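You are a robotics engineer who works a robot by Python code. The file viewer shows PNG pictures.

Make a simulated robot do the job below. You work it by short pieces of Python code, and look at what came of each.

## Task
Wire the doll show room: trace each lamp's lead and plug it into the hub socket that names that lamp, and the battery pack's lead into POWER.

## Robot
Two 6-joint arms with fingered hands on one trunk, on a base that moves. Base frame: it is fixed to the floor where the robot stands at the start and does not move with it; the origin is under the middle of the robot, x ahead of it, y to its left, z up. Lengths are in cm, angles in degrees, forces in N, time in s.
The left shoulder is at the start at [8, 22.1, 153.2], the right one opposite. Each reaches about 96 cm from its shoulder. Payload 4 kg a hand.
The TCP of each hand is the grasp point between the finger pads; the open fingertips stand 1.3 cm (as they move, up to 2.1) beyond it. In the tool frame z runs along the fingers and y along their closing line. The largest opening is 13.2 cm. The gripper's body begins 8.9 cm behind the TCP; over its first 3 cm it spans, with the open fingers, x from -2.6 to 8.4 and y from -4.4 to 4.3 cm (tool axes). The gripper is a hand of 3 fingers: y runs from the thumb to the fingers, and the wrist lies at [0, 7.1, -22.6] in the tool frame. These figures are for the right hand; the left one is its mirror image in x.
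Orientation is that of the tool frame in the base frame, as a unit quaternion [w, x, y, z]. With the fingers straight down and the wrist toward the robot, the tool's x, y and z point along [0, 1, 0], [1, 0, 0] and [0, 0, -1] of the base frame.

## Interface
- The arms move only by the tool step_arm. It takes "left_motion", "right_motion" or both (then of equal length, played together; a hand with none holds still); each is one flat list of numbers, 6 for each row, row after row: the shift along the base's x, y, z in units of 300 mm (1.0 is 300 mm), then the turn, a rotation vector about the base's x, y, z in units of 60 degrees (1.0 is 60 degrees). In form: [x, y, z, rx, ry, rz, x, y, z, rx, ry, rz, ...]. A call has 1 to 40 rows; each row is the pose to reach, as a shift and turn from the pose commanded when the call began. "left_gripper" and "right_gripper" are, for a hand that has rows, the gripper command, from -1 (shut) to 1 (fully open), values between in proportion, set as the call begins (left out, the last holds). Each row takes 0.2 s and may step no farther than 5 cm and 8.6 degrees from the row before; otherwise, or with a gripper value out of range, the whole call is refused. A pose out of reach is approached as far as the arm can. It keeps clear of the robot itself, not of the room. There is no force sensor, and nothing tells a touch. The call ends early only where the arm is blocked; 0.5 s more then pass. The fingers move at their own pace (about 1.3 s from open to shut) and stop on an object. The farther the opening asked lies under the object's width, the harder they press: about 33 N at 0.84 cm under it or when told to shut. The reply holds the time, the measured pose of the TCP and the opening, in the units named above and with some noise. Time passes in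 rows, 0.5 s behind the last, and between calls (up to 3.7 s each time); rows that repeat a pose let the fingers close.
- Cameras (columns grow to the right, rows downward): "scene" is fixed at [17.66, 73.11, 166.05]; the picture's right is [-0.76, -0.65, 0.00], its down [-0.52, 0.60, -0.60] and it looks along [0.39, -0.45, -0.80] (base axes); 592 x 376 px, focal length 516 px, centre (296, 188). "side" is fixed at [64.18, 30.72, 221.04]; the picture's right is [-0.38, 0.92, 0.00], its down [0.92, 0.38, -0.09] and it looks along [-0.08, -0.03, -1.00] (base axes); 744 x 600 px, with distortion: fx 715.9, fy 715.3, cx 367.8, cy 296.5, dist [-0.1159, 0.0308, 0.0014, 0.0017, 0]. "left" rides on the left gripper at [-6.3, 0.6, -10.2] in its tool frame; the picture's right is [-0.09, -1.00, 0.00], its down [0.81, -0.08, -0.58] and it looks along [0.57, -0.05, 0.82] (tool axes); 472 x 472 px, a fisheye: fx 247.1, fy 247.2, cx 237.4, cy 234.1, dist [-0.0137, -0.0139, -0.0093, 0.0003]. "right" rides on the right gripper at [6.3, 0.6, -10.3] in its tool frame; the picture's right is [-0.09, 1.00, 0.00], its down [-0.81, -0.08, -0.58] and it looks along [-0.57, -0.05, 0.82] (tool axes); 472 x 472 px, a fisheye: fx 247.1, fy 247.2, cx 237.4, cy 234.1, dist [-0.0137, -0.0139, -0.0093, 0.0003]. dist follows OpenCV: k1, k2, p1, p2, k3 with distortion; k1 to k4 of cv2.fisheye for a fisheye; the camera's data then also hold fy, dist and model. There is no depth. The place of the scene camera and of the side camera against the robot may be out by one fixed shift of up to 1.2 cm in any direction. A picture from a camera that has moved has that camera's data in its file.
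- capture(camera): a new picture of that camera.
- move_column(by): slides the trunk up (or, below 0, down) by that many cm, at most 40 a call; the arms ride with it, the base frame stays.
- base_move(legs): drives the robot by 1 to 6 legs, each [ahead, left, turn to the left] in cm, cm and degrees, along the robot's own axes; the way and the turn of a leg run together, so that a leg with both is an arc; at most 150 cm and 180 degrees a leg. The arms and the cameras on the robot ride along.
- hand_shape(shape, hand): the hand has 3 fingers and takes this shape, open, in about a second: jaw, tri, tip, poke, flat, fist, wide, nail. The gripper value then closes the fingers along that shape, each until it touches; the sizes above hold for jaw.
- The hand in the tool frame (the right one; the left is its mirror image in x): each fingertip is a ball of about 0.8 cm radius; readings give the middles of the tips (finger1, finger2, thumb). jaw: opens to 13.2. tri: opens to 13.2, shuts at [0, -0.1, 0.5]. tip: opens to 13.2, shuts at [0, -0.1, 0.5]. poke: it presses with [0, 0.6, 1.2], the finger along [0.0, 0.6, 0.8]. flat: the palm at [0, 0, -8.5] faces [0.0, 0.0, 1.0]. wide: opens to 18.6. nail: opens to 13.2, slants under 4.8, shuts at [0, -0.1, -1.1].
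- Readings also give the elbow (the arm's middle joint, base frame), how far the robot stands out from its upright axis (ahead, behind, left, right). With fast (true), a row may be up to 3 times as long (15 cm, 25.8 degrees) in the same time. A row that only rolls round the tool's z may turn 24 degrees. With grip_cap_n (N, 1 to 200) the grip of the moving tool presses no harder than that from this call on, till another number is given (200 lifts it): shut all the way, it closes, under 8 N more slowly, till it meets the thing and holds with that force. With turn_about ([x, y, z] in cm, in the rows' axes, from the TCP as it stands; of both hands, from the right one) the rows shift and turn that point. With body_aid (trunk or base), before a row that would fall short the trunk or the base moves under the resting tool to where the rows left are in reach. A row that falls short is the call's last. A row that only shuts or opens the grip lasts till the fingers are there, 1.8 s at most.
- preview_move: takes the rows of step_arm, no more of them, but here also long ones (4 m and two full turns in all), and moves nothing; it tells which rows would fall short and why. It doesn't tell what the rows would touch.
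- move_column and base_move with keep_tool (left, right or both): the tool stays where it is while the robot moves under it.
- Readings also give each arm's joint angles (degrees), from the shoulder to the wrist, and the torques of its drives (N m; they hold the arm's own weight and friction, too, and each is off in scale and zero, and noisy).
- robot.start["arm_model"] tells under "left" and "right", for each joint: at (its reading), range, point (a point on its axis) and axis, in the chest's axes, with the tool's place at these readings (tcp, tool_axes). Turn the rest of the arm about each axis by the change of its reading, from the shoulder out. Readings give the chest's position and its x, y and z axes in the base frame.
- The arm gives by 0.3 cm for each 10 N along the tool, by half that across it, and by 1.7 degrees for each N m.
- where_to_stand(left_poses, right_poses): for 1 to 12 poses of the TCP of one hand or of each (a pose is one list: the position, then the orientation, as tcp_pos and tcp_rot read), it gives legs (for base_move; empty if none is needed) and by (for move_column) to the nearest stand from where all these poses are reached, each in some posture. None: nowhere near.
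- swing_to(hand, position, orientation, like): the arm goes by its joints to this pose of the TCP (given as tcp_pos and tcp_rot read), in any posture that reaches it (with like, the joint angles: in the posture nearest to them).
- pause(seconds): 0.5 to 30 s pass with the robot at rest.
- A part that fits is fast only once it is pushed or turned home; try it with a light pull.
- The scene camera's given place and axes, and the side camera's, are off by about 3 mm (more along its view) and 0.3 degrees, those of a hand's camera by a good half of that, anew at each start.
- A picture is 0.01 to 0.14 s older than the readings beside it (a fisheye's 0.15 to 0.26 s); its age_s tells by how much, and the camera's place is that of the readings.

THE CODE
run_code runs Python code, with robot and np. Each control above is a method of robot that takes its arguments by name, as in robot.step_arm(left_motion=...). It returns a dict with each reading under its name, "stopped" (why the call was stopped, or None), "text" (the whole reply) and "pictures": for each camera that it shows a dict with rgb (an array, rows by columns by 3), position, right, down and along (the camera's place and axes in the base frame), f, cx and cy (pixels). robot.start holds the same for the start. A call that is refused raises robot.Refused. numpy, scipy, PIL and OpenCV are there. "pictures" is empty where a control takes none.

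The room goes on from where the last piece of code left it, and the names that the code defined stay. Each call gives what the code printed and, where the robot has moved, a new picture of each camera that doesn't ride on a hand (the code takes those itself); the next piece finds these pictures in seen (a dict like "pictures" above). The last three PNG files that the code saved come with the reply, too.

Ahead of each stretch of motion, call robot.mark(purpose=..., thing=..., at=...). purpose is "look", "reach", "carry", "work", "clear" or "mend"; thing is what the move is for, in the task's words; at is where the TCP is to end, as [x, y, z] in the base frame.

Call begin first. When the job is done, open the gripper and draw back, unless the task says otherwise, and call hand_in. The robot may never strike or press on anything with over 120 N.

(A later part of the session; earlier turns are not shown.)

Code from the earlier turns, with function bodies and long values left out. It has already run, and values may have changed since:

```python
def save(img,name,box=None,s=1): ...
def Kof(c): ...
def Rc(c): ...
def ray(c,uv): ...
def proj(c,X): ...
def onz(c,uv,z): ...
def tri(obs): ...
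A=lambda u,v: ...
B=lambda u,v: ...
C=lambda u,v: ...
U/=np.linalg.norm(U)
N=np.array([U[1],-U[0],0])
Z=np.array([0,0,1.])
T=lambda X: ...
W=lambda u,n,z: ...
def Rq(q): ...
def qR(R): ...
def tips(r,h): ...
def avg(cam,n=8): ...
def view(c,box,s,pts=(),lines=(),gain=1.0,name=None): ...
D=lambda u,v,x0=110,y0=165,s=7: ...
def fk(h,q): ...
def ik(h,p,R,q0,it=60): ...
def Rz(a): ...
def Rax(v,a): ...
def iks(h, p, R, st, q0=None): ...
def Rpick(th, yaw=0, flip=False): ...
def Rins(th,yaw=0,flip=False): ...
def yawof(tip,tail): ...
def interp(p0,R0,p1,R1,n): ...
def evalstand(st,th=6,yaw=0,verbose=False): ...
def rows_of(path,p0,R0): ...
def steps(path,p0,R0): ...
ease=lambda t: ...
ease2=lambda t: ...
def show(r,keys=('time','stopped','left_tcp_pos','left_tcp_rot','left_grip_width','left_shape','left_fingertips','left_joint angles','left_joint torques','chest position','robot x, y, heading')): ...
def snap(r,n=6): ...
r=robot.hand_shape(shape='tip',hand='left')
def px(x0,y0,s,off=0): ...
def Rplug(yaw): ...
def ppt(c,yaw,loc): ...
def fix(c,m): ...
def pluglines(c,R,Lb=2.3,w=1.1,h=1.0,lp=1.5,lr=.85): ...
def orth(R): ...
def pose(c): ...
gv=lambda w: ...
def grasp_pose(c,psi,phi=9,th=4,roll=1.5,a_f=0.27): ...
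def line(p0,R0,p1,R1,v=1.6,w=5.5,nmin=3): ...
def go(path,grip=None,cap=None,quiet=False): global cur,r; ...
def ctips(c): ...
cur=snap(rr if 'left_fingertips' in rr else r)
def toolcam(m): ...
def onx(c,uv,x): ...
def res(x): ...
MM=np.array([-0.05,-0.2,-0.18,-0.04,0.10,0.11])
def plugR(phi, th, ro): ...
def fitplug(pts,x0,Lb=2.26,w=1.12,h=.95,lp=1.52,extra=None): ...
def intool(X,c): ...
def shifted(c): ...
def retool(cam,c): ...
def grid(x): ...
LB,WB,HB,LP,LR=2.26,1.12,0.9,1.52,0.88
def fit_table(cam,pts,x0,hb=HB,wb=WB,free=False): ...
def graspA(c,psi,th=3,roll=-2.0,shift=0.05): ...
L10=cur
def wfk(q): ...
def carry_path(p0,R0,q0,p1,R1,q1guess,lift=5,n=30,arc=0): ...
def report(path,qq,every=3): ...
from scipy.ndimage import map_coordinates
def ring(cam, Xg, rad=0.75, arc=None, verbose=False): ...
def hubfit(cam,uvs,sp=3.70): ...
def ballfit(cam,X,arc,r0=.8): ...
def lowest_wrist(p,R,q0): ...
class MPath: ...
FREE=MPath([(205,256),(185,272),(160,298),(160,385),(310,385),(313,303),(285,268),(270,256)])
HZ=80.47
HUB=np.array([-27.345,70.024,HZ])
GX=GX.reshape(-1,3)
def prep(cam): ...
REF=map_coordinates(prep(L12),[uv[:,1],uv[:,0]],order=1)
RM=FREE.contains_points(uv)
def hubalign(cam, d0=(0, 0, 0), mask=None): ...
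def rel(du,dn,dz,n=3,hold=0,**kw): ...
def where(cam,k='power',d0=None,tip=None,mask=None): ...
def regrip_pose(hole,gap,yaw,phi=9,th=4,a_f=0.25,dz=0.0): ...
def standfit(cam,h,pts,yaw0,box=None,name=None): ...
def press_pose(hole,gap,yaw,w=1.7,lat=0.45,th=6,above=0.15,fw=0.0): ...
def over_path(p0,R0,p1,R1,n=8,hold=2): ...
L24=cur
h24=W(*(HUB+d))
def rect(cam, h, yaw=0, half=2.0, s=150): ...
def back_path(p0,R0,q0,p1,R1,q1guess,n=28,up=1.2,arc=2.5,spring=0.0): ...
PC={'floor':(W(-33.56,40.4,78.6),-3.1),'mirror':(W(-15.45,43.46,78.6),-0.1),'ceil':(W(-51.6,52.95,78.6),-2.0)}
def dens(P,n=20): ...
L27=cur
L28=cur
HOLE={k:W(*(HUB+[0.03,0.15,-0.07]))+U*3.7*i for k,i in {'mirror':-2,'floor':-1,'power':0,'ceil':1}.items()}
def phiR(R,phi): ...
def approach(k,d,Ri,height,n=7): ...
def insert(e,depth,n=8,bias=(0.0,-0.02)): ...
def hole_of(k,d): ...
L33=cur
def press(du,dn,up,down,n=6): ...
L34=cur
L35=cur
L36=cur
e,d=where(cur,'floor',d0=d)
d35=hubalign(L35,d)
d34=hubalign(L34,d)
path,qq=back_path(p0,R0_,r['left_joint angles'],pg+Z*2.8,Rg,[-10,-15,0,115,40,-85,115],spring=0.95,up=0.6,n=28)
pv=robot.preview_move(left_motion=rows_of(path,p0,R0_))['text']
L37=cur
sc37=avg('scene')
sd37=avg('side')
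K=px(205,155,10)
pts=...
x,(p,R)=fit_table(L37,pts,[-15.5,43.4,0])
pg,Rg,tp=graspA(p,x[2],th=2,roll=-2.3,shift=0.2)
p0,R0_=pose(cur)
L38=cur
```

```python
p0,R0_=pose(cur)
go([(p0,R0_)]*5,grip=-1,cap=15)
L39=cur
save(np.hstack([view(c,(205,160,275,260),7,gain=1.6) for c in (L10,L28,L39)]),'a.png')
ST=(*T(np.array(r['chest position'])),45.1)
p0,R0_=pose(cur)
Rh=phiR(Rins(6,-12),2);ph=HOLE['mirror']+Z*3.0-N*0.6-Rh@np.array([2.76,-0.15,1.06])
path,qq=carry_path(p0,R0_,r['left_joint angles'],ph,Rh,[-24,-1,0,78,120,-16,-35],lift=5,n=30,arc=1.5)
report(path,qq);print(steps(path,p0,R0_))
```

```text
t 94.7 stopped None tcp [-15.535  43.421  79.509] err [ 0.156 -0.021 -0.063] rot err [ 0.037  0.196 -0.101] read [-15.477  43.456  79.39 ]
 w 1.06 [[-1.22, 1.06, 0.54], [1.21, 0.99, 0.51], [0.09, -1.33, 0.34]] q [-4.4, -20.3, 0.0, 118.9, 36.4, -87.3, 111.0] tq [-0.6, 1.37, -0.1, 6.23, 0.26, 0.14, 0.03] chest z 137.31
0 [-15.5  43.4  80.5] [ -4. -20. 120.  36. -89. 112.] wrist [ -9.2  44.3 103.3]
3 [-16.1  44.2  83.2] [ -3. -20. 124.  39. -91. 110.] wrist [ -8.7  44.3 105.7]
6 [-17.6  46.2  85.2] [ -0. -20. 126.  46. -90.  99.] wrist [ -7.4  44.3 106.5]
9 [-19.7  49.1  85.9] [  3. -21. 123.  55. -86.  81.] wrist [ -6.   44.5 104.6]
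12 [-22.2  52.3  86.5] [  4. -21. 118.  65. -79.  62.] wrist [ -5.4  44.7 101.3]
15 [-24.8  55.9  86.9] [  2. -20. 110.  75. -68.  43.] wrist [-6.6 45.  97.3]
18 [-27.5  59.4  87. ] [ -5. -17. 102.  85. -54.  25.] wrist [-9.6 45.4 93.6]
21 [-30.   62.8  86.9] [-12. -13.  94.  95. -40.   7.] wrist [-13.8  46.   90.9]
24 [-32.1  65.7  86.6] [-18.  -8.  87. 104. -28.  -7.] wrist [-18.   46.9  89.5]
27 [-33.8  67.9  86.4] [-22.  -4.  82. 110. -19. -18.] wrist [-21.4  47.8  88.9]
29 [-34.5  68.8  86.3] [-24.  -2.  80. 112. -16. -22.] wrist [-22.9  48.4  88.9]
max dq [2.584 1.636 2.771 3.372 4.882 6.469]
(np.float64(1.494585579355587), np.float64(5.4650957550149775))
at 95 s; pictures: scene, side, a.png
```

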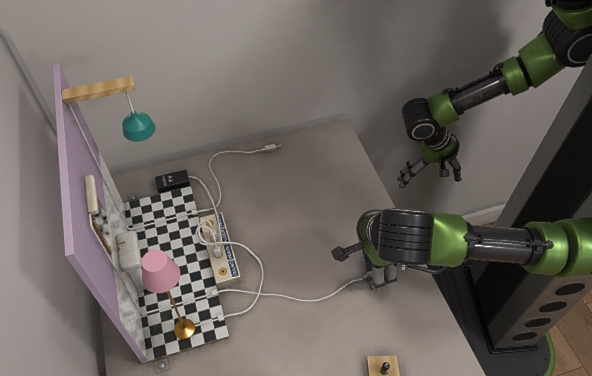

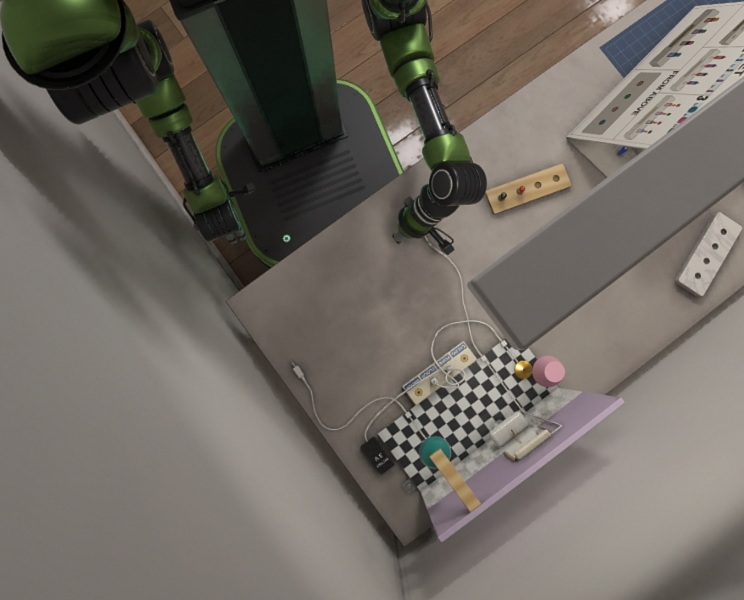

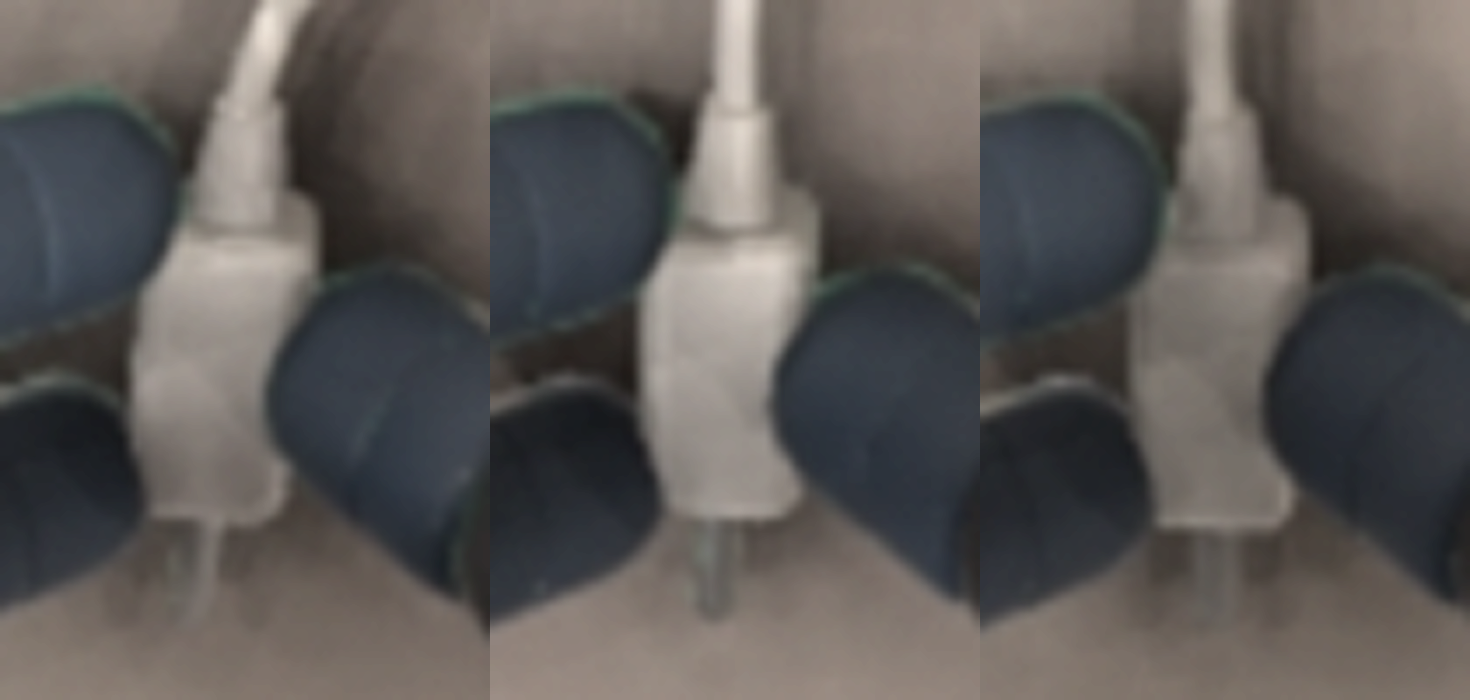

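```python
def carry_path2(p0,R0,q0,p1,R1,q1guess,lift=5,n=30,arc=0,ulead=0.75,ustart=0.0):
    qa,_=iks('left',p0,R0,ST,q0);qb,e=iks('left',p1,R1,ST,q1guess);assert e<.05
    path=[];qq=[];dv=T(p1-p0)
    for t in np.linspace(0,1,n+1)[1:]:
        tt=np.clip((t-0.08)/0.92,0,1);s=ease(tt)*0.6+0.4*tt
        _,R,_,_=wfk(qa+(qb-qa)*s)
        su=ease2(np.clip((s-ustart)/(ulead-ustart),0,1))
        p=p0+W(dv[0]*su,dv[1]*s,dv[2]*s)+Z*(lift*min(1,t/0.2)**0.9*(1-s)+arc*np.sin(np.pi*s))
        if t==1: R=R1
        path.append((p,R));q,e=iks('left',p,R,ST,qa if not qq else qq[-1]);qq.append(q)
    return path,np.array(qq)
Rh=phiR(Rins(6,-12),5);ph=HOLE['mirror']+Z*3.0-N*0.6-Rh@np.array([2.8,-0.35,1.06])
path,qq=carry_path2(p0,R0_,r['left_joint angles'],ph,Rh,[-24,-1,0,78,120,-16,-35],lift=5,n=30,arc=1.0)
report(path,qq);print(steps(path,p0,R0_))
pv=robot.preview_move(left_motion=rows_of(path,p0,R0_))['text'];print(pv)
assert pv.startswith('every row')
robot.mark(purpose='carry',thing="mirror lamp's plug to the MIRROR socket",at=[float(v) for v in HOLE['mirror']+Z*2])
go(path[:6])
L40=cur
save(np.hstack([view(c,(205,160,275,260),7,gain=1.6) for c in (L39,L40)]),'a.png')
```

```text
0 [-15.5  43.4  80.5] [ -4. -20. 120.  36. -89. 112.] wrist [ -9.2  44.3 103.3]
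3 [-15.9  44.2  83.2] [ -3. -20. 124.  39. -91. 110.] wrist [ -8.7  44.3 105.7]
6 [-17.5  46.2  85.1] [ -1. -20. 126.  45. -90. 100.] wrist [ -7.6  44.2 106.5]
9 [-20.3  49.1  85.6] [ -0. -21. 123.  52. -83.  84.] wrist [ -7.3  44.3 104.7]
12 [-24.2  52.4  86. ] [ -3. -20. 118.  60. -73.  68.] wrist [ -8.4  44.5 101.8]
15 [-28.6  55.9  86.4] [ -8. -18. 110.  68. -58.  50.] wrist [-11.2  44.8  98. ]
18 [-32.3  59.5  86.6] [-15. -14. 101.  77. -43.  32.] wrist [-15.1  45.2  94.5]
21 [-34.5  62.8  86.6] [-20. -10.  93.  88. -31.  14.] wrist [-18.6  46.   91.8]
24 [-34.5  65.7  86.5] [-22.  -7.  87.  96. -23.  -1.] wrist [-20.5  46.9  90.2]
27 [-34.5  67.9  86.4] [-23.  -3.  82. 101. -17. -11.] wrist [-22.1  47.9  89.5]
29 [-34.5  68.9  86.3] [-24.  -2.  81. 103. -15. -15.] wrist [-22.9  48.4  89.3]
max dq [2.353 1.566 3.064 3.455 5.118 6.108]
(np.float64(1.880491246000577), np.float64(5.22609462567608))
every row is in reach
left fingertips at the last pose, as now bent (base frame): [[64.7, 42.4, 87.4], [64.5, 42.3, 85.0], [66.2, 40.6, 86.0]]
t 96.5 stopped None tcp [-16.759  45.509  84.852] err [ 0.087  0.05  -0.051] rot err [0.191 0.334 0.341] read [-16.751  45.565  84.84 ]
 w 1.07 [[-1.22, 1.06, 0.54], [1.21, 0.99, 0.51], [0.09, -1.33, 0.34]] q [-2.2, -20.2, 0.0, 126.4, 41.8, -90.8, 104.5] tq [-0.71, 2.08, 0.13, 6.59, 0.49, 0.27, 0.09] chest z 137.31
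at 97 s; pictures: scene, side, a.png
```

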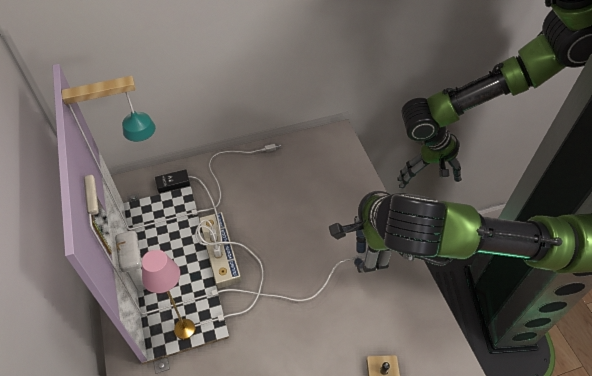

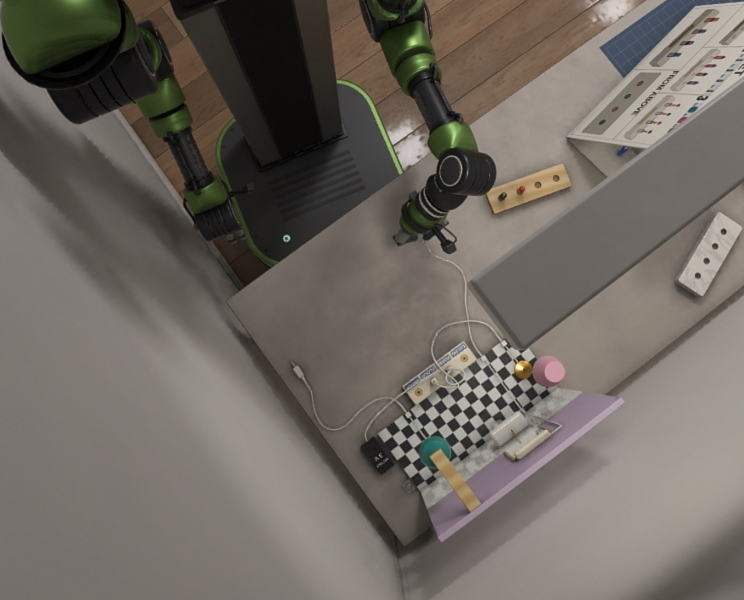

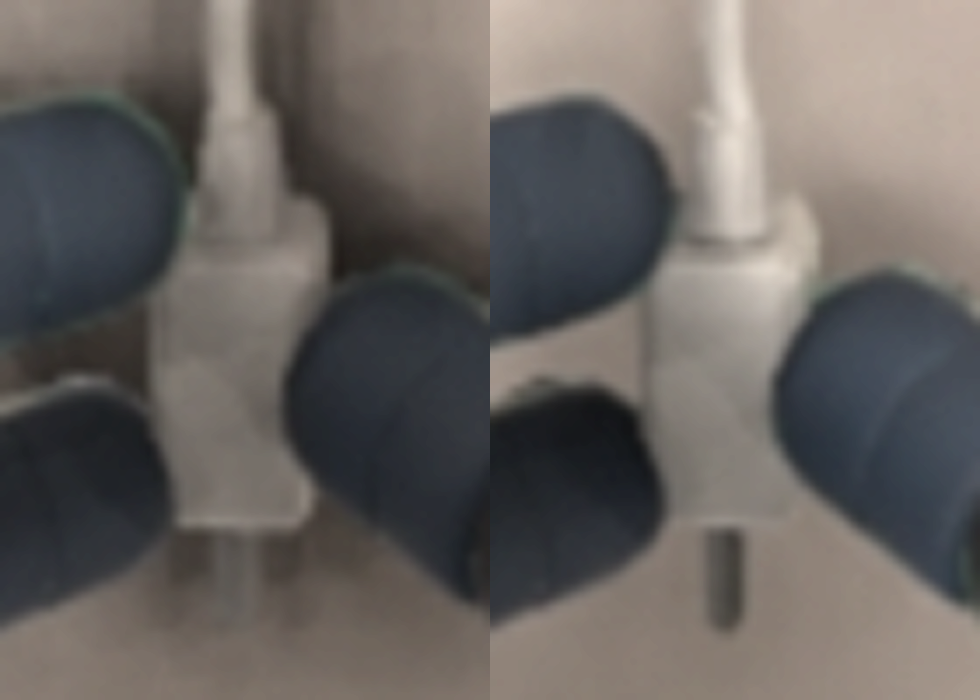

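```python
go(path[6:])
L41=cur
view(cur,(0,0,472,472),2,gain=1.2,name='a.png')
view(cur,(215,165,265,260),10,gain=1.5,name='b.png')
view(avg('scene'),(150,150,330,330),6,gain=1.4,name='c.png')
```

```text
t 101.8 stopped None tcp [-34.52   68.836  86.066] err [-0.065 -0.017 -0.249] rot err [ 0.179  0.112 -0.443] read [-34.375  68.836  86.15 ]
 w 0.95 [[-1.23, 1.18, 0.45], [1.21, 0.99, 0.51], [0.09, -1.33, 0.34]] q [-23.7, -2.1, 0.0, 80.5, 103.2, -15.2, -15.9] tq [-0.04, 9.19, -0.01, 6.83, 0.15, -0.19, -0.17] chest z 137.42
at 102 s; pictures: scene, side, a.png, b.png, c.png
```

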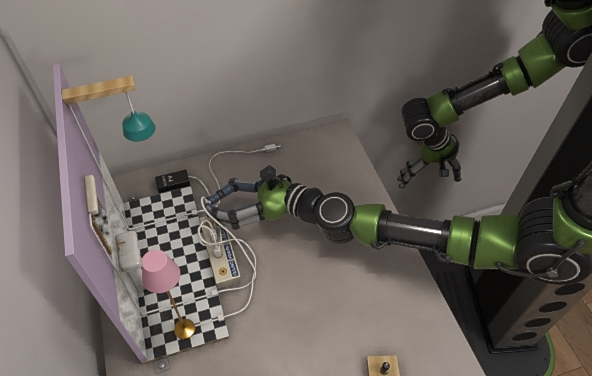

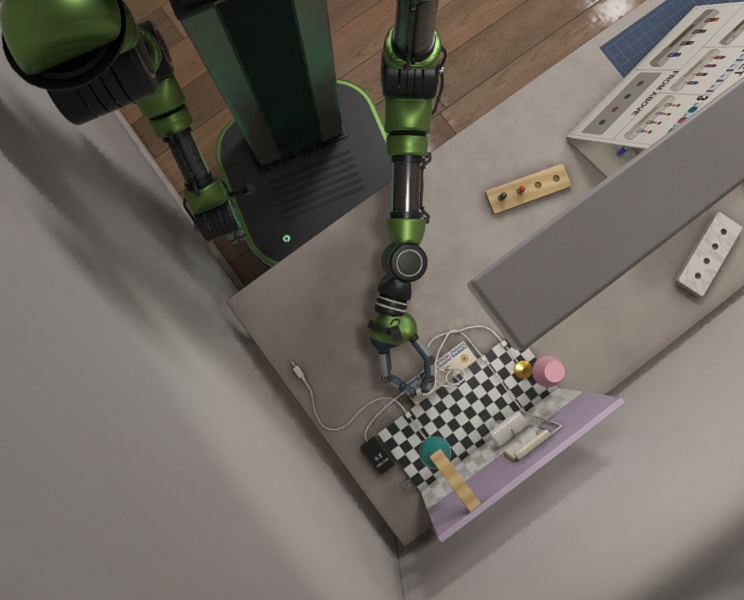

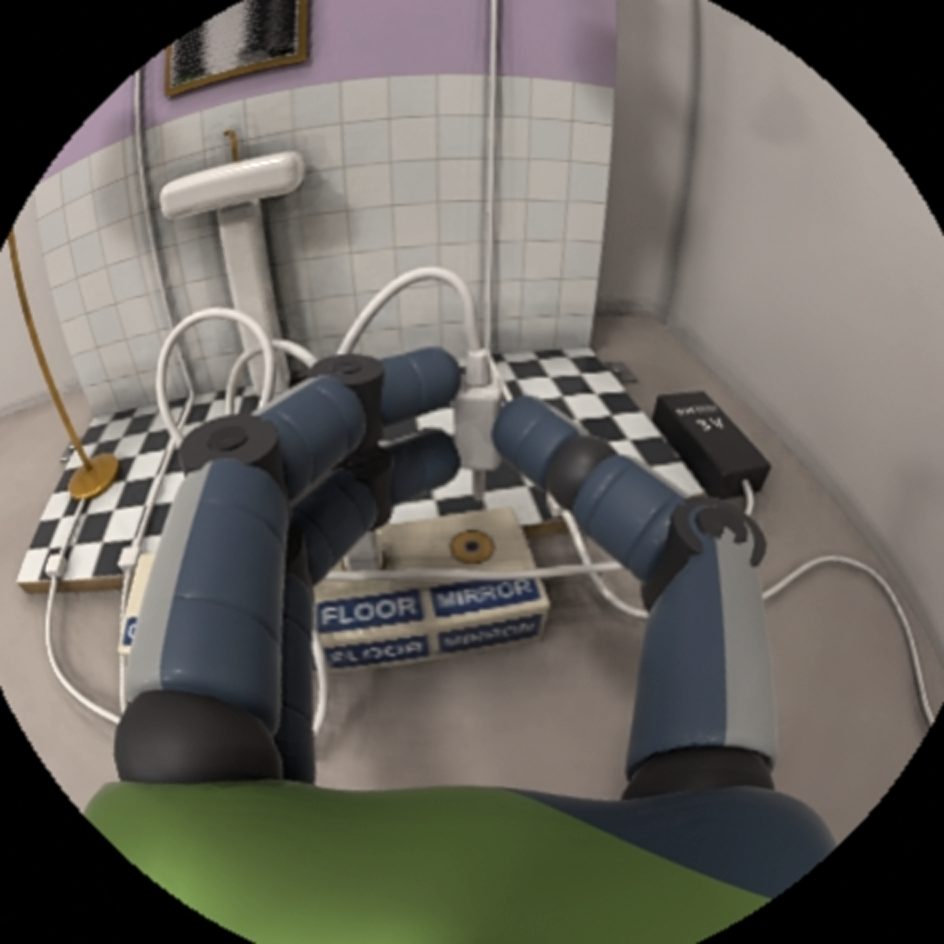

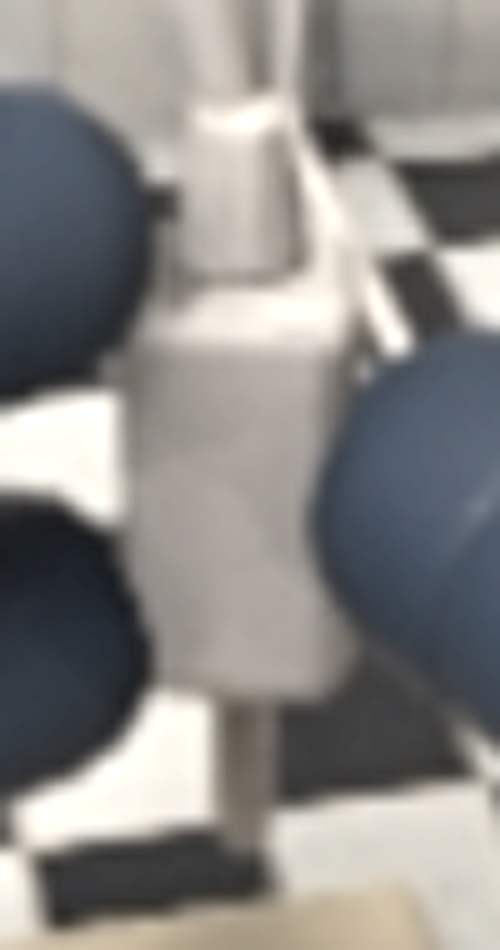

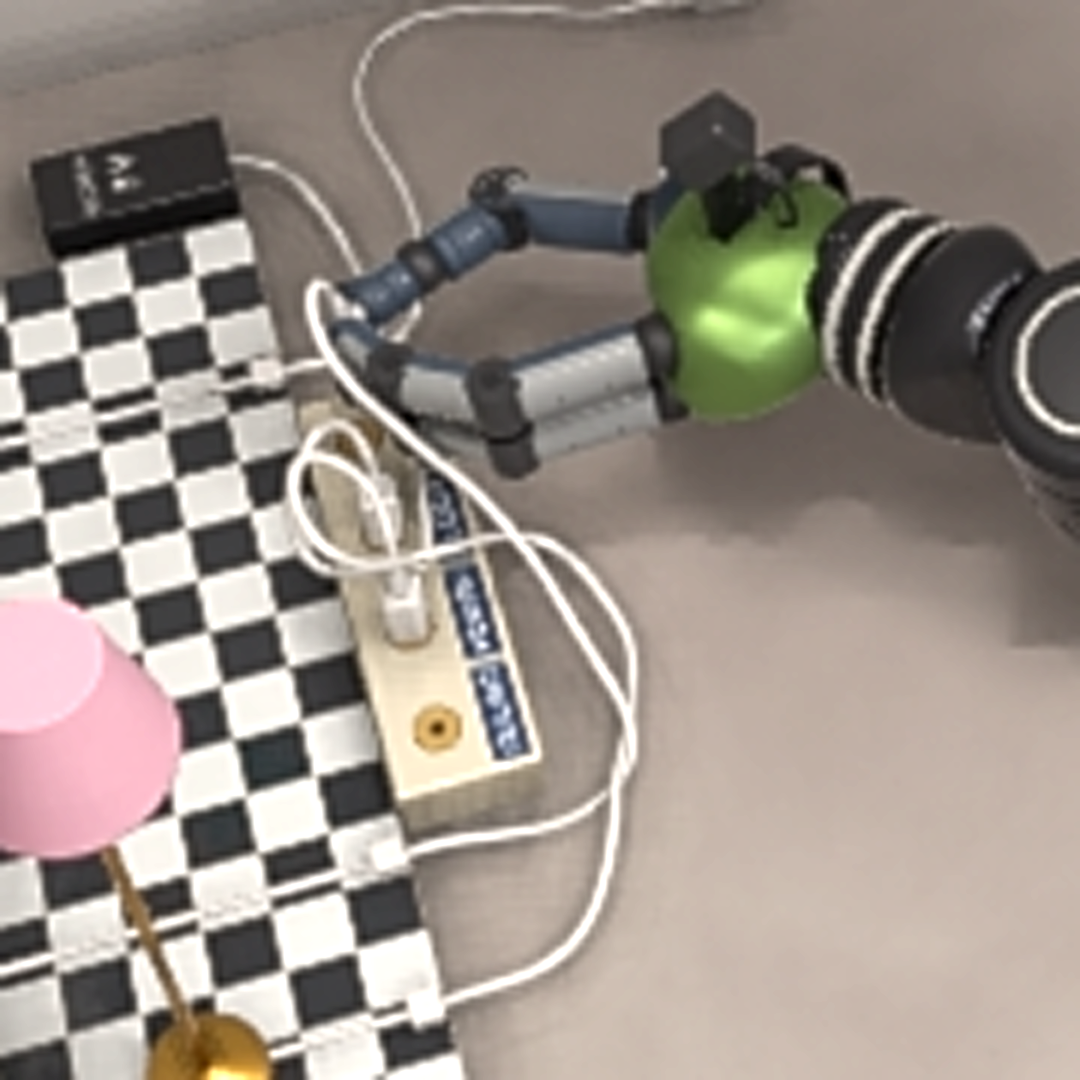

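```python
d33=hubalign(L33,(-0.05,0.18,-0.13))
REF0,RM0,GX0=REF.copy(),RM.copy(),GX.copy()
uu,nn=np.meshgrid(np.arange(-36.4,-28,.04),np.arange(67.45,71.3,.04));GX=(uu[...,None]*U+nn[...,None]*N+HZ*Z).reshape(-1,3)
uv=proj(fix(L33,MM),GX+W(*d33));REF=map_coordinates(prep(L33),[uv[:,1],uv[:,0]],order=1)
K=px(150,165,6)
bad=MPath([K(0,400),K(530,400),K(530,665),K(1000,715),K(1000,785),K(530,755),K(240,750),K(240,1000),K(0,1000)])
RM=FREE.contains_points(uv)&~bad.contains_points(uv)
K=px(215,165,10)
pl=[((LB/2+LP,0,0),K(243,865)),((LB/2,0,HB/2),K(243,697)),((-LB/2,0,HB/2),K(235,347)),((-LB/2-LR,0,0),K(238,115)),((-LB/2,-WB/2,HB/2),K(352,347)),((LB/2,-WB/2,HB/2),K(343,698))]
x,sd_,fu=fitplug(pl,[0,0,.9,0,2,0],extra=lambda x,R:[(x[4]-2)/1.5*.5,(x[2]-.92)/.12*.5]);print(x,fu.round(1))
tipT=x[:3]+plugR(*x[3:])@[LB/2+LP,0,0];print(tipT);phiM=x[3]
e,d=where(cur,'mirror',d0=(0.03,0.15,-0.07))
h=W(*(HUB+d))
uvr,rad=ring(cur,hole_of('mirror',d),.69,None,True);print(uvr)
view(fix(cur,MM),(150,235,320,335),7,pts=[h+U*3.7*i for i in(-2,-1,0)],gain=1.3,name='a.png')
```

```text
align [-0.052  0.182 -0.13 ] 11197 rms 0.12 of 0.202
[ 0.2   -0.08   0.899  5.907  3.574  2.679] [ 0.1 -0.6 -0.4  0.7  0.1 -1.2 -0.   1.4  0.1 -1.   0.2  0.8  0.5 -0.1]
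[ 2.831 -0.352  1.065]
align [ 0.035  0.218 -0.119] 8363 rms 0.075 of 0.242
tip-hole [-0.066 -0.68   2.769] tip px [238.95  250.407] hole px [235.514 272.467]
48 [-34.706  70.202  80.351] 0.6967775037186449 0.01282231146048556
[235.588 272.909]
at 102 s; pictures: a.png
```

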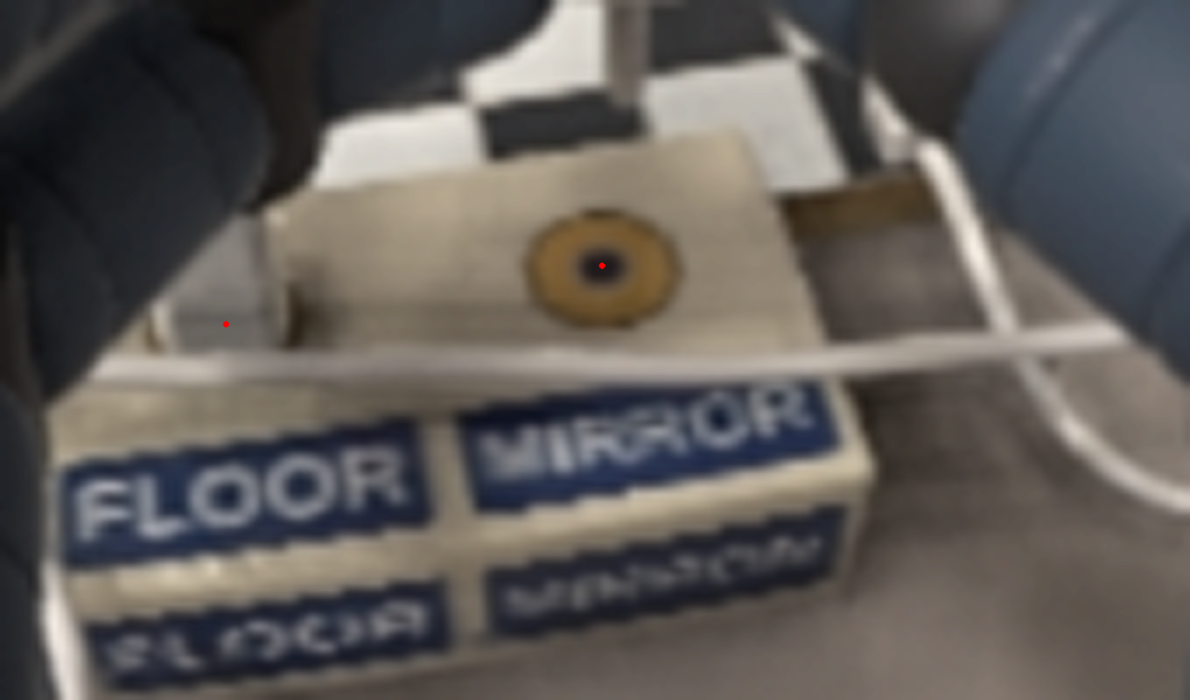

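```python
Ri=phiR(Rins(5.5,-9),phiM);print(lowest_wrist(HOLE['mirror']-Z*.85-Ri@tipT,Ri,r['left_joint angles']))
approach('mirror',d,Ri,0.5,n=6)
L42=cur;e,d=where(cur,'mirror',d0=d)
uvr,rad=ring(cur,hole_of('mirror',d),.69,(130,410),True);print(uvr)
view(cur,(170,165,300,305),7,gain=1.4,name='a.png')
```

```text
(array([-24.588,  47.633,  79.705]), array([-25.,   1.,  70., 136., -14., -50.]))
t 103.6 stopped None tcp [-34.513  69.319  83.977] err [ 0.015 -0.156  0.185] rot err [-0.132 -0.129  0.285] read [-34.487  69.464  83.9  ]
 w 0.97 [[-1.2, 1.14, 0.45], [1.2, 0.94, 0.47], [0.09, -1.33, 0.34]] q [-25.5, 0.2, 0.0, 73.9, 129.7, -12.3, -42.4] tq [0.37, 8.89, 0.23, 6.03, 0.26, 0.02, 0.03] chest z 137.4
align [ 0.035  0.078 -0.063] 5459 rms 0.1 of 0.278
tip-hole [ 0.01  -0.017  0.629] tip px [238.95  250.407] hole px [239.091 257.661]
38 [-34.71   70.073  80.407] 0.6965202110688444 0.01828498700865717
[239.172 258.001]
at 104 s; pictures: scene, side, a.png
```

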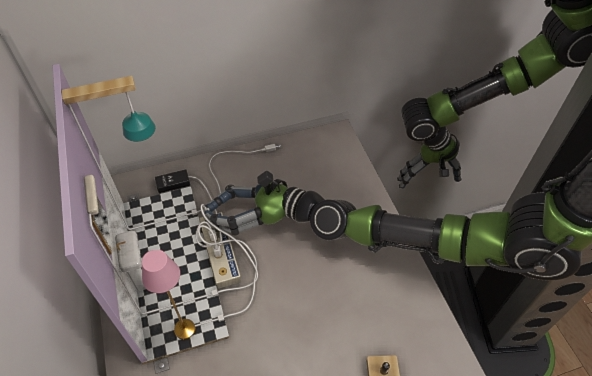

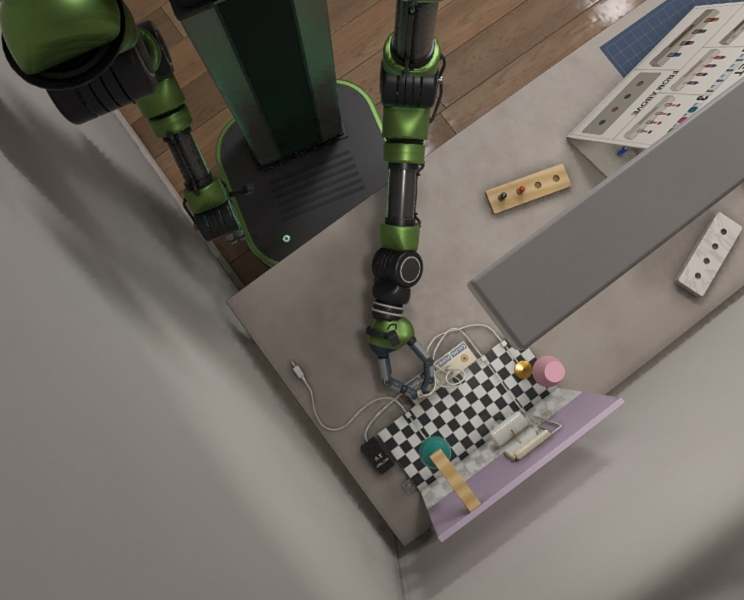

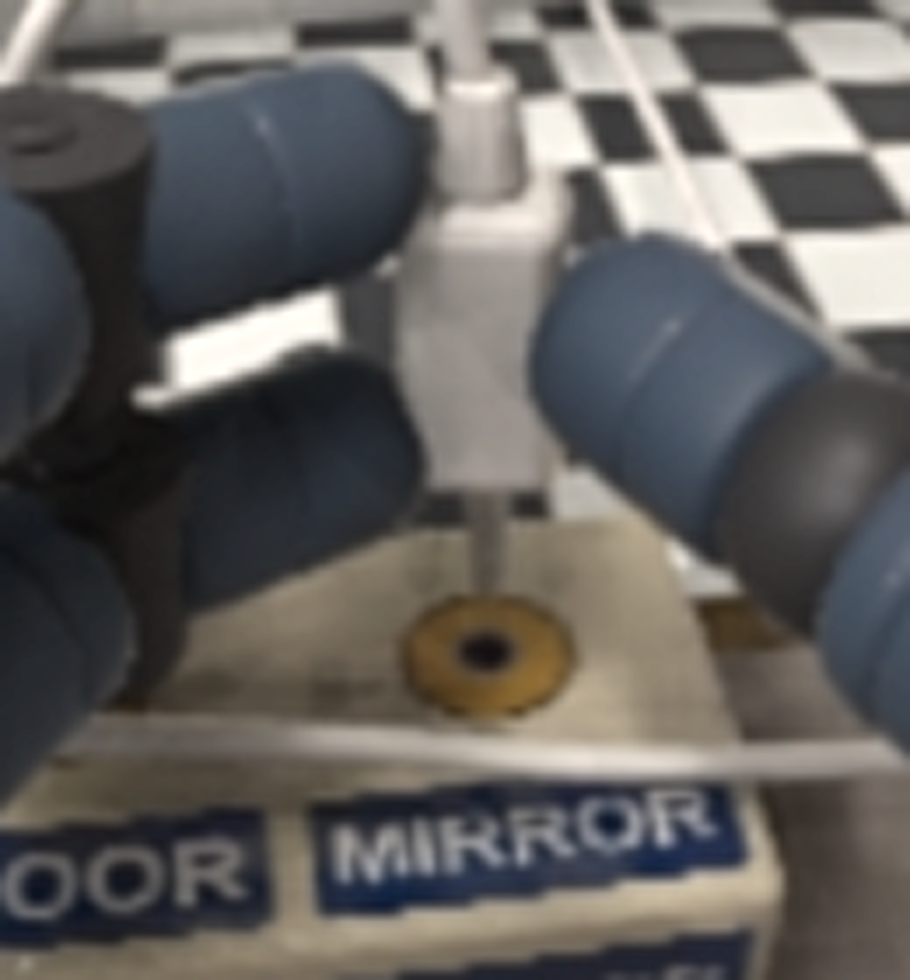

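```python
robot.mark(purpose='work',thing="mirror lamp's plug into the MIRROR socket",at=[float(v) for v in pose(cur)[0]-Z*1.5])
insert(e,0.85,n=9)
L43=cur;e,d=where(cur,'mirror',d0=d)
view(cur,(170,165,300,305),7,gain=1.4,name='a.png')
```

```text
t 105.8 stopped None tcp [-34.557  69.455  82.62 ] err [-0.034  0.14   0.122] rot err [0.097 0.047 0.096] read [-34.571  69.422  82.6  ]
 w 0.94 [[-1.2, 1.14, 0.45], [1.2, 0.94, 0.47], [0.09, -1.33, 0.34]] q [-25.7, 1.3, 0.0, 70.1, 139.0, -13.9, -52.0] tq [0.35, 8.87, 0.21, 5.21, 0.36, 0.04, 0.26] chest z 137.39
align [ 0.035  0.334 -0.219] 3041 rms 0.156 of 0.302
tip-hole [-0.028 -0.133 -0.572] tip px [238.95  250.407] hole px [238.054 241.714]
at 106 s; pictures: scene, side, a.png
```

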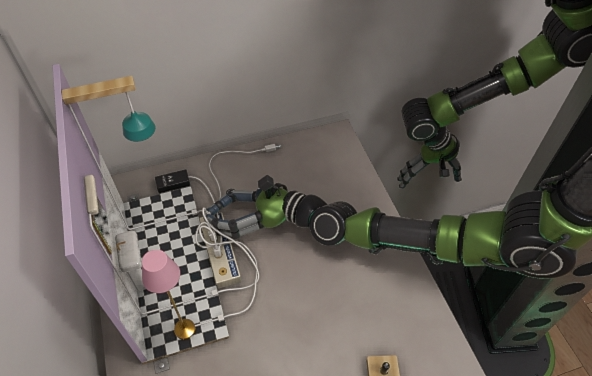

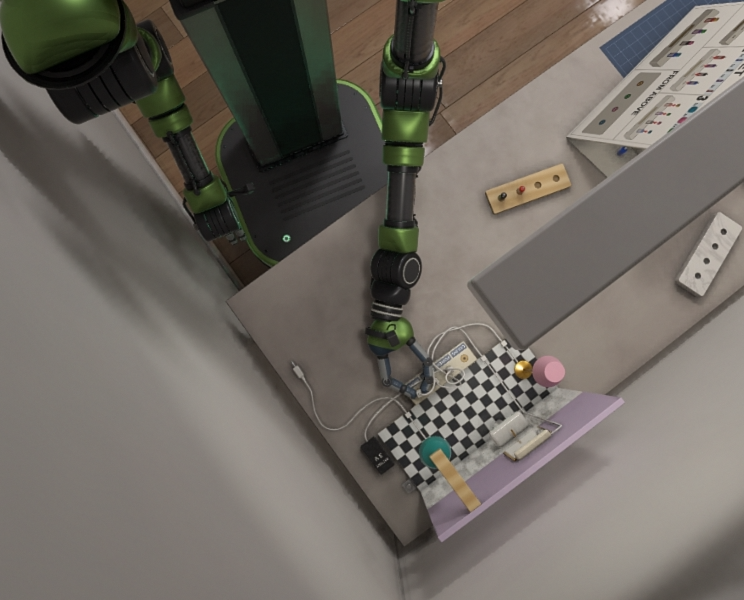

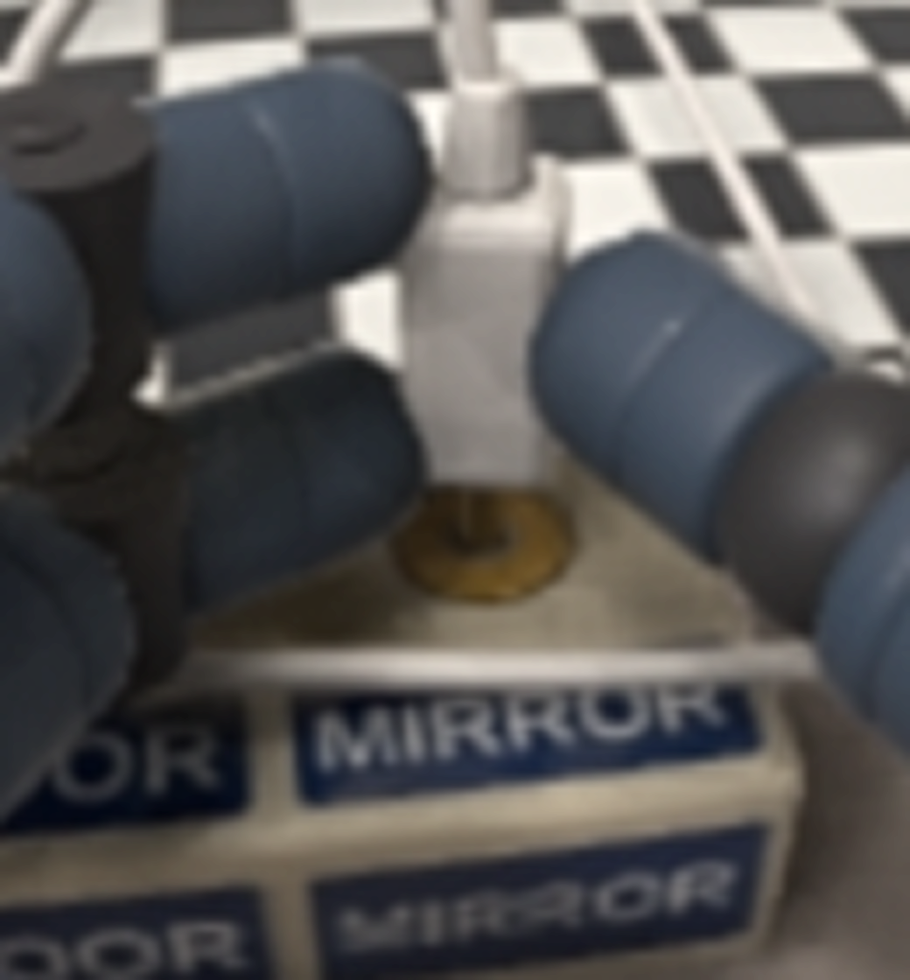

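```python
rel(0,0,-0.25,n=2)
L44=cur
def to_shoulder(xp,yaw,spring,w=1.5,lat=0.42,above=0.3):
    p0,R0_=pose(cur);top=xp[:3]+plugR(*xp[3:])@[-LB/2,0,0]
    dv=R0_@(top-np.array([1.21,0.85+w/2,0.57]))+Rz(yaw)@U*lat+Z*(0.8+above+spring)-N*0.05
    print(T(dv));return go(over_path(p0,R0_,p0+dv,R0_),grip=gv(w))
xM=x.copy()
to_shoulder(xM,-9,0.25)
L45=cur;e,d=where(cur,'mirror',d0=(0,0.15,-0.1))
print('tips rel hole',[T(t-hole_of('mirror',d)) for t in ctips(cur)])
view(cur,(150,165,300,315),6,gain=1.4,name='a.png')
```

```text
t 106.6 stopped None tcp [-34.588  69.342  82.495] err [-0.031 -0.114  0.125] rot err [ 0.004 -0.092 -0.021] read [-34.422  69.437  82.38 ]
 w 0.94 [[-1.2, 1.14, 0.45], [1.2, 0.94, 0.47], [0.09, -1.33, 0.34]] q [-25.7, 1.5, 0.0, 69.5, 140.2, -14.4, -53.2] tq [1.18, 8.49, 0.1, 4.25, 0.5, 0.33, 0.44] chest z 137.39
[-1.401  0.187  3.281]
t 109.7 stopped None tcp [-36.019  69.76   85.294] err [-0.029  0.231 -0.482] rot err [-0.346  0.031 -0.155] read [-35.941  69.802  85.42 ]
 w 1.53 [[-1.18, 1.51, 0.5], [1.23, 1.68, 0.49], [-0.05, -1.65, 0.32]] q [-27.0, 1.3, 0.0, 75.3, 124.7, -9.7, -36.9] tq [-0.97, 12.23, 0.19, 8.5, -0.27, -1.02, -0.34] chest z 137.41
align [-0.021  0.205 -0.168] 6393 rms 0.171 of 0.238
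tip-hole [-1.448  0.286  2.049] tip px [238.95  250.407] hole px [217.016 279.162]
tips rel hole [array([0.023, 0.365, 6.257]), array([0.458, 0.184, 3.887]), array([-2.928, -0.418,  4.851])]
at 110 s; pictures: scene, side, a.png
```

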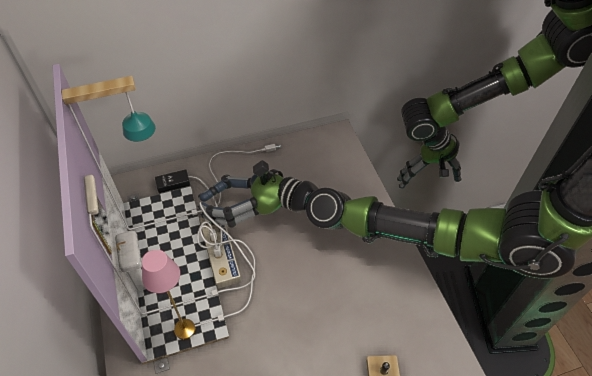

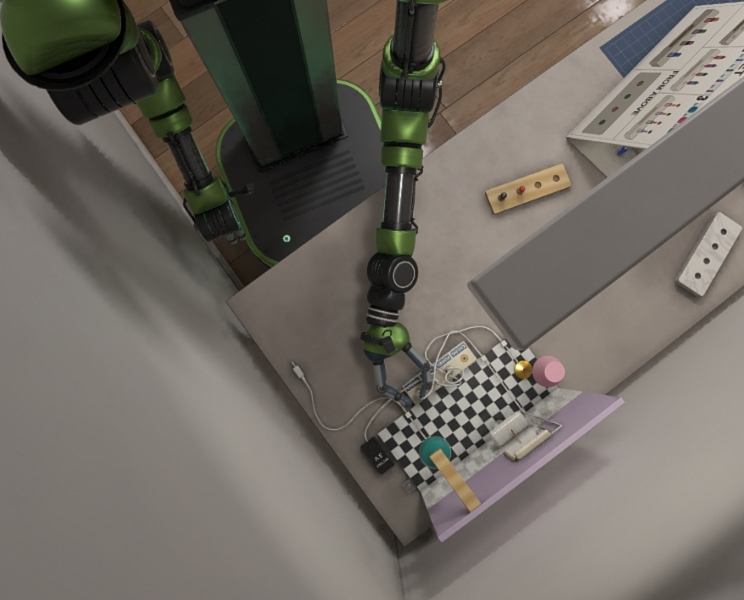

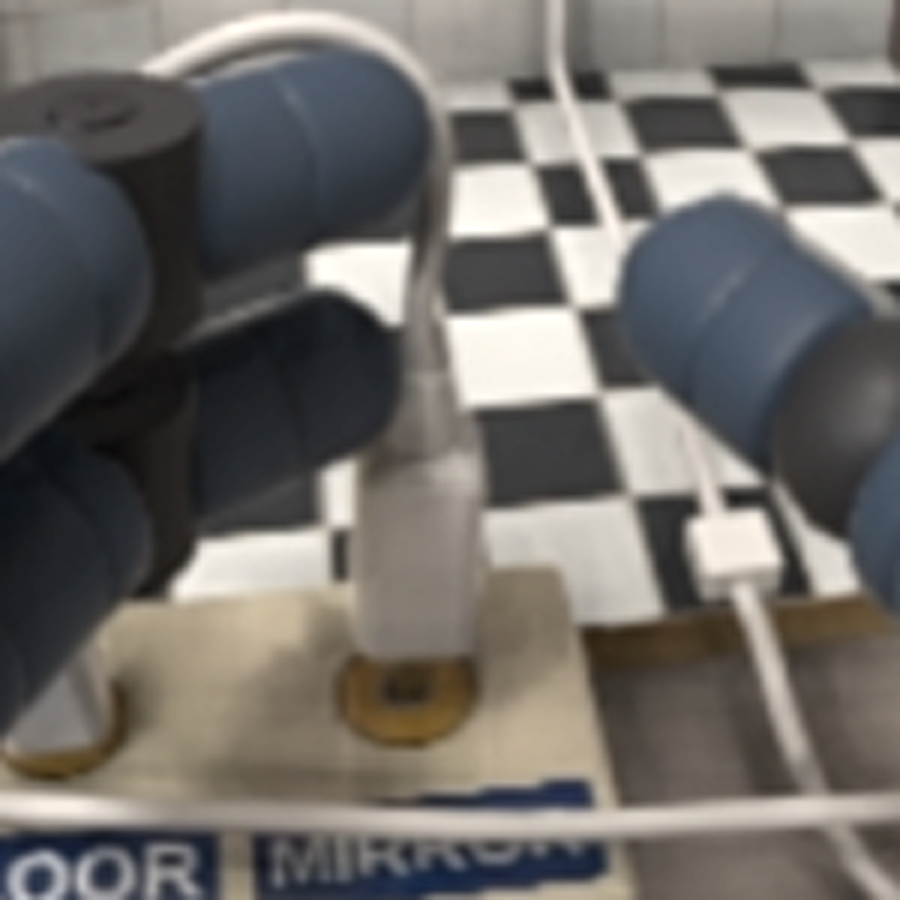

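```python
K=px(150,165,6)
x,p,R=standfit(L45,hole_of('mirror',d),[((LB/2,0,HB/2),K(410,660)),((-LB/2,0,HB/2),K(415,500)),((-LB/2-LR,0,0),K(424,378))],-10)
top=p-R[:,0]*LB/2;off=T(ctips(cur)[1]-top);print(T(top-hole_of('mirror',d)),off)
du,dn=float(np.clip(0.38-off[0],-.3,.1)),float(np.clip(-0.05-off[1],-.3,.1));print(du,dn)
press(du,dn,0.08,1.55,n=7)
L46=cur;e,d=where(cur,'mirror',d0=d)
print('tips rel hole',[T(t-hole_of('mirror',d)) for t in ctips(cur)])
view(cur,(150,165,300,315),6,gain=1.4,name='a.png')
```

```text
gap,yaw,tiltU,tiltN [ 1.012 -6.469 -1.008  5.5  ] [-0.4 -0.1  0.3 -1.  -0.3  1.  -0.2  0.9  0.2]
tips in plug axes [[-4.076  0.671 -0.402]
 [-1.679  0.851 -0.157]
 [-2.974 -2.471  0.055]]
[-0.314 -0.057  3.257] [0.772 0.241 0.63 ]
-0.3 -0.2908031104381336
t 113.1 stopped None tcp [-36.222  69.365  84.144] err [ 0.096 -0.104  0.32 ] rot err [0.482 0.24  0.079] read [-36.224  69.39   84.07 ]
 w 1.52 [[-1.27, 1.41, 0.5], [1.23, 1.68, 0.49], [-0.05, -1.65, 0.32]] q [-27.7, 2.0, 0.0, 72.0, 137.7, -10.8, -50.5] tq [-1.97, 9.86, 0.26, 5.77, 0.05, -0.82, 0.09] chest z 137.44
align [ 0.044  0.192 -0.082] 3838 rms 0.2 of 0.269
tip-hole [-1.692 -0.08   0.815] tip px [238.95  250.407] hole px [211.244 262.339]
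tips rel hole [array([-0.364, -0.033,  5.113]), array([ 0.199, -0.195,  2.668]), array([-3.195, -0.796,  3.602])]
at 113 s; pictures: scene, side, a.png
```

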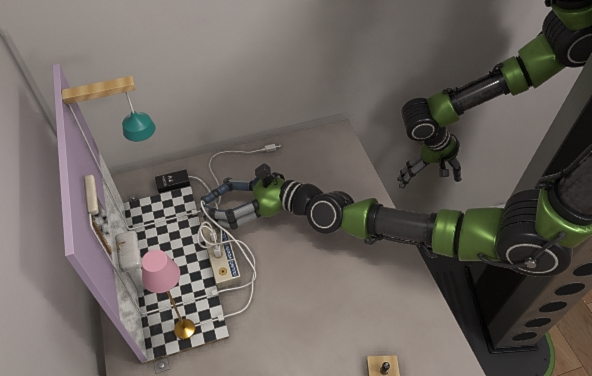

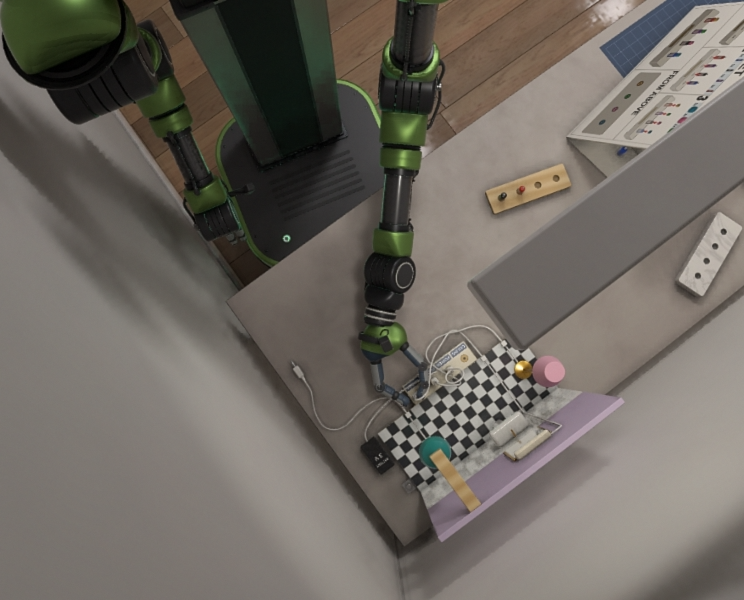

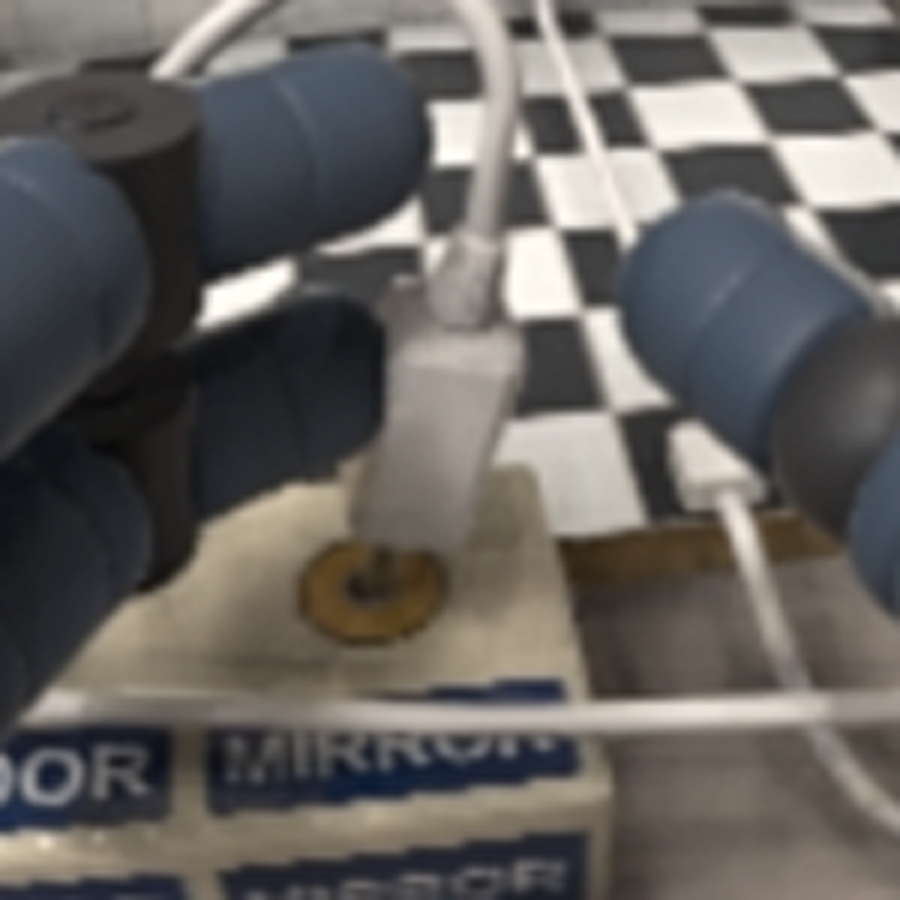

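```python
def ringhole(cam,uv0,arc=None,z=80.36):
    c=fix(cam,MM);uv,rad=ring(cam,onz(c,uv0,z),.69,arc,True);return onz(c,uv,z)
K=px(150,165,6)
h46=ringhole(L46,K(373,590),(130,410));print(T(h46),[T(t-h46) for t in ctips(cur)])
h45=ringhole(L45,K(406,690),(160,380));print(T(h45),[T(t-h45) for t in ctips(L45)])
view(cur,(190,195,250,280),12,gain=1.7,name='a.png')
view(avg('scene'),(185,185,255,255),14,gain=1.4,name='b.png')
view(avg('side'),(385,370,445,430),16,gain=1.4,name='c.png')
```

```text
37 [-34.709  70.211  80.36 ] 0.7022442591448907 0.01887250778817476
[-34.709  70.211  80.36 ] [array([-0.355, -0.029,  5.141]), array([ 0.208, -0.19 ,  2.696]), array([-3.187, -0.792,  3.63 ])]
30 [-34.771  70.15   80.36 ] 0.6910167758856819 0.01031192353010465
[-34.771  70.15   80.36 ] [array([0.028, 0.444, 6.198]), array([0.464, 0.262, 3.829]), array([-2.922, -0.339,  4.793])]
at 113 s; pictures: a.png, b.png, c.png
```

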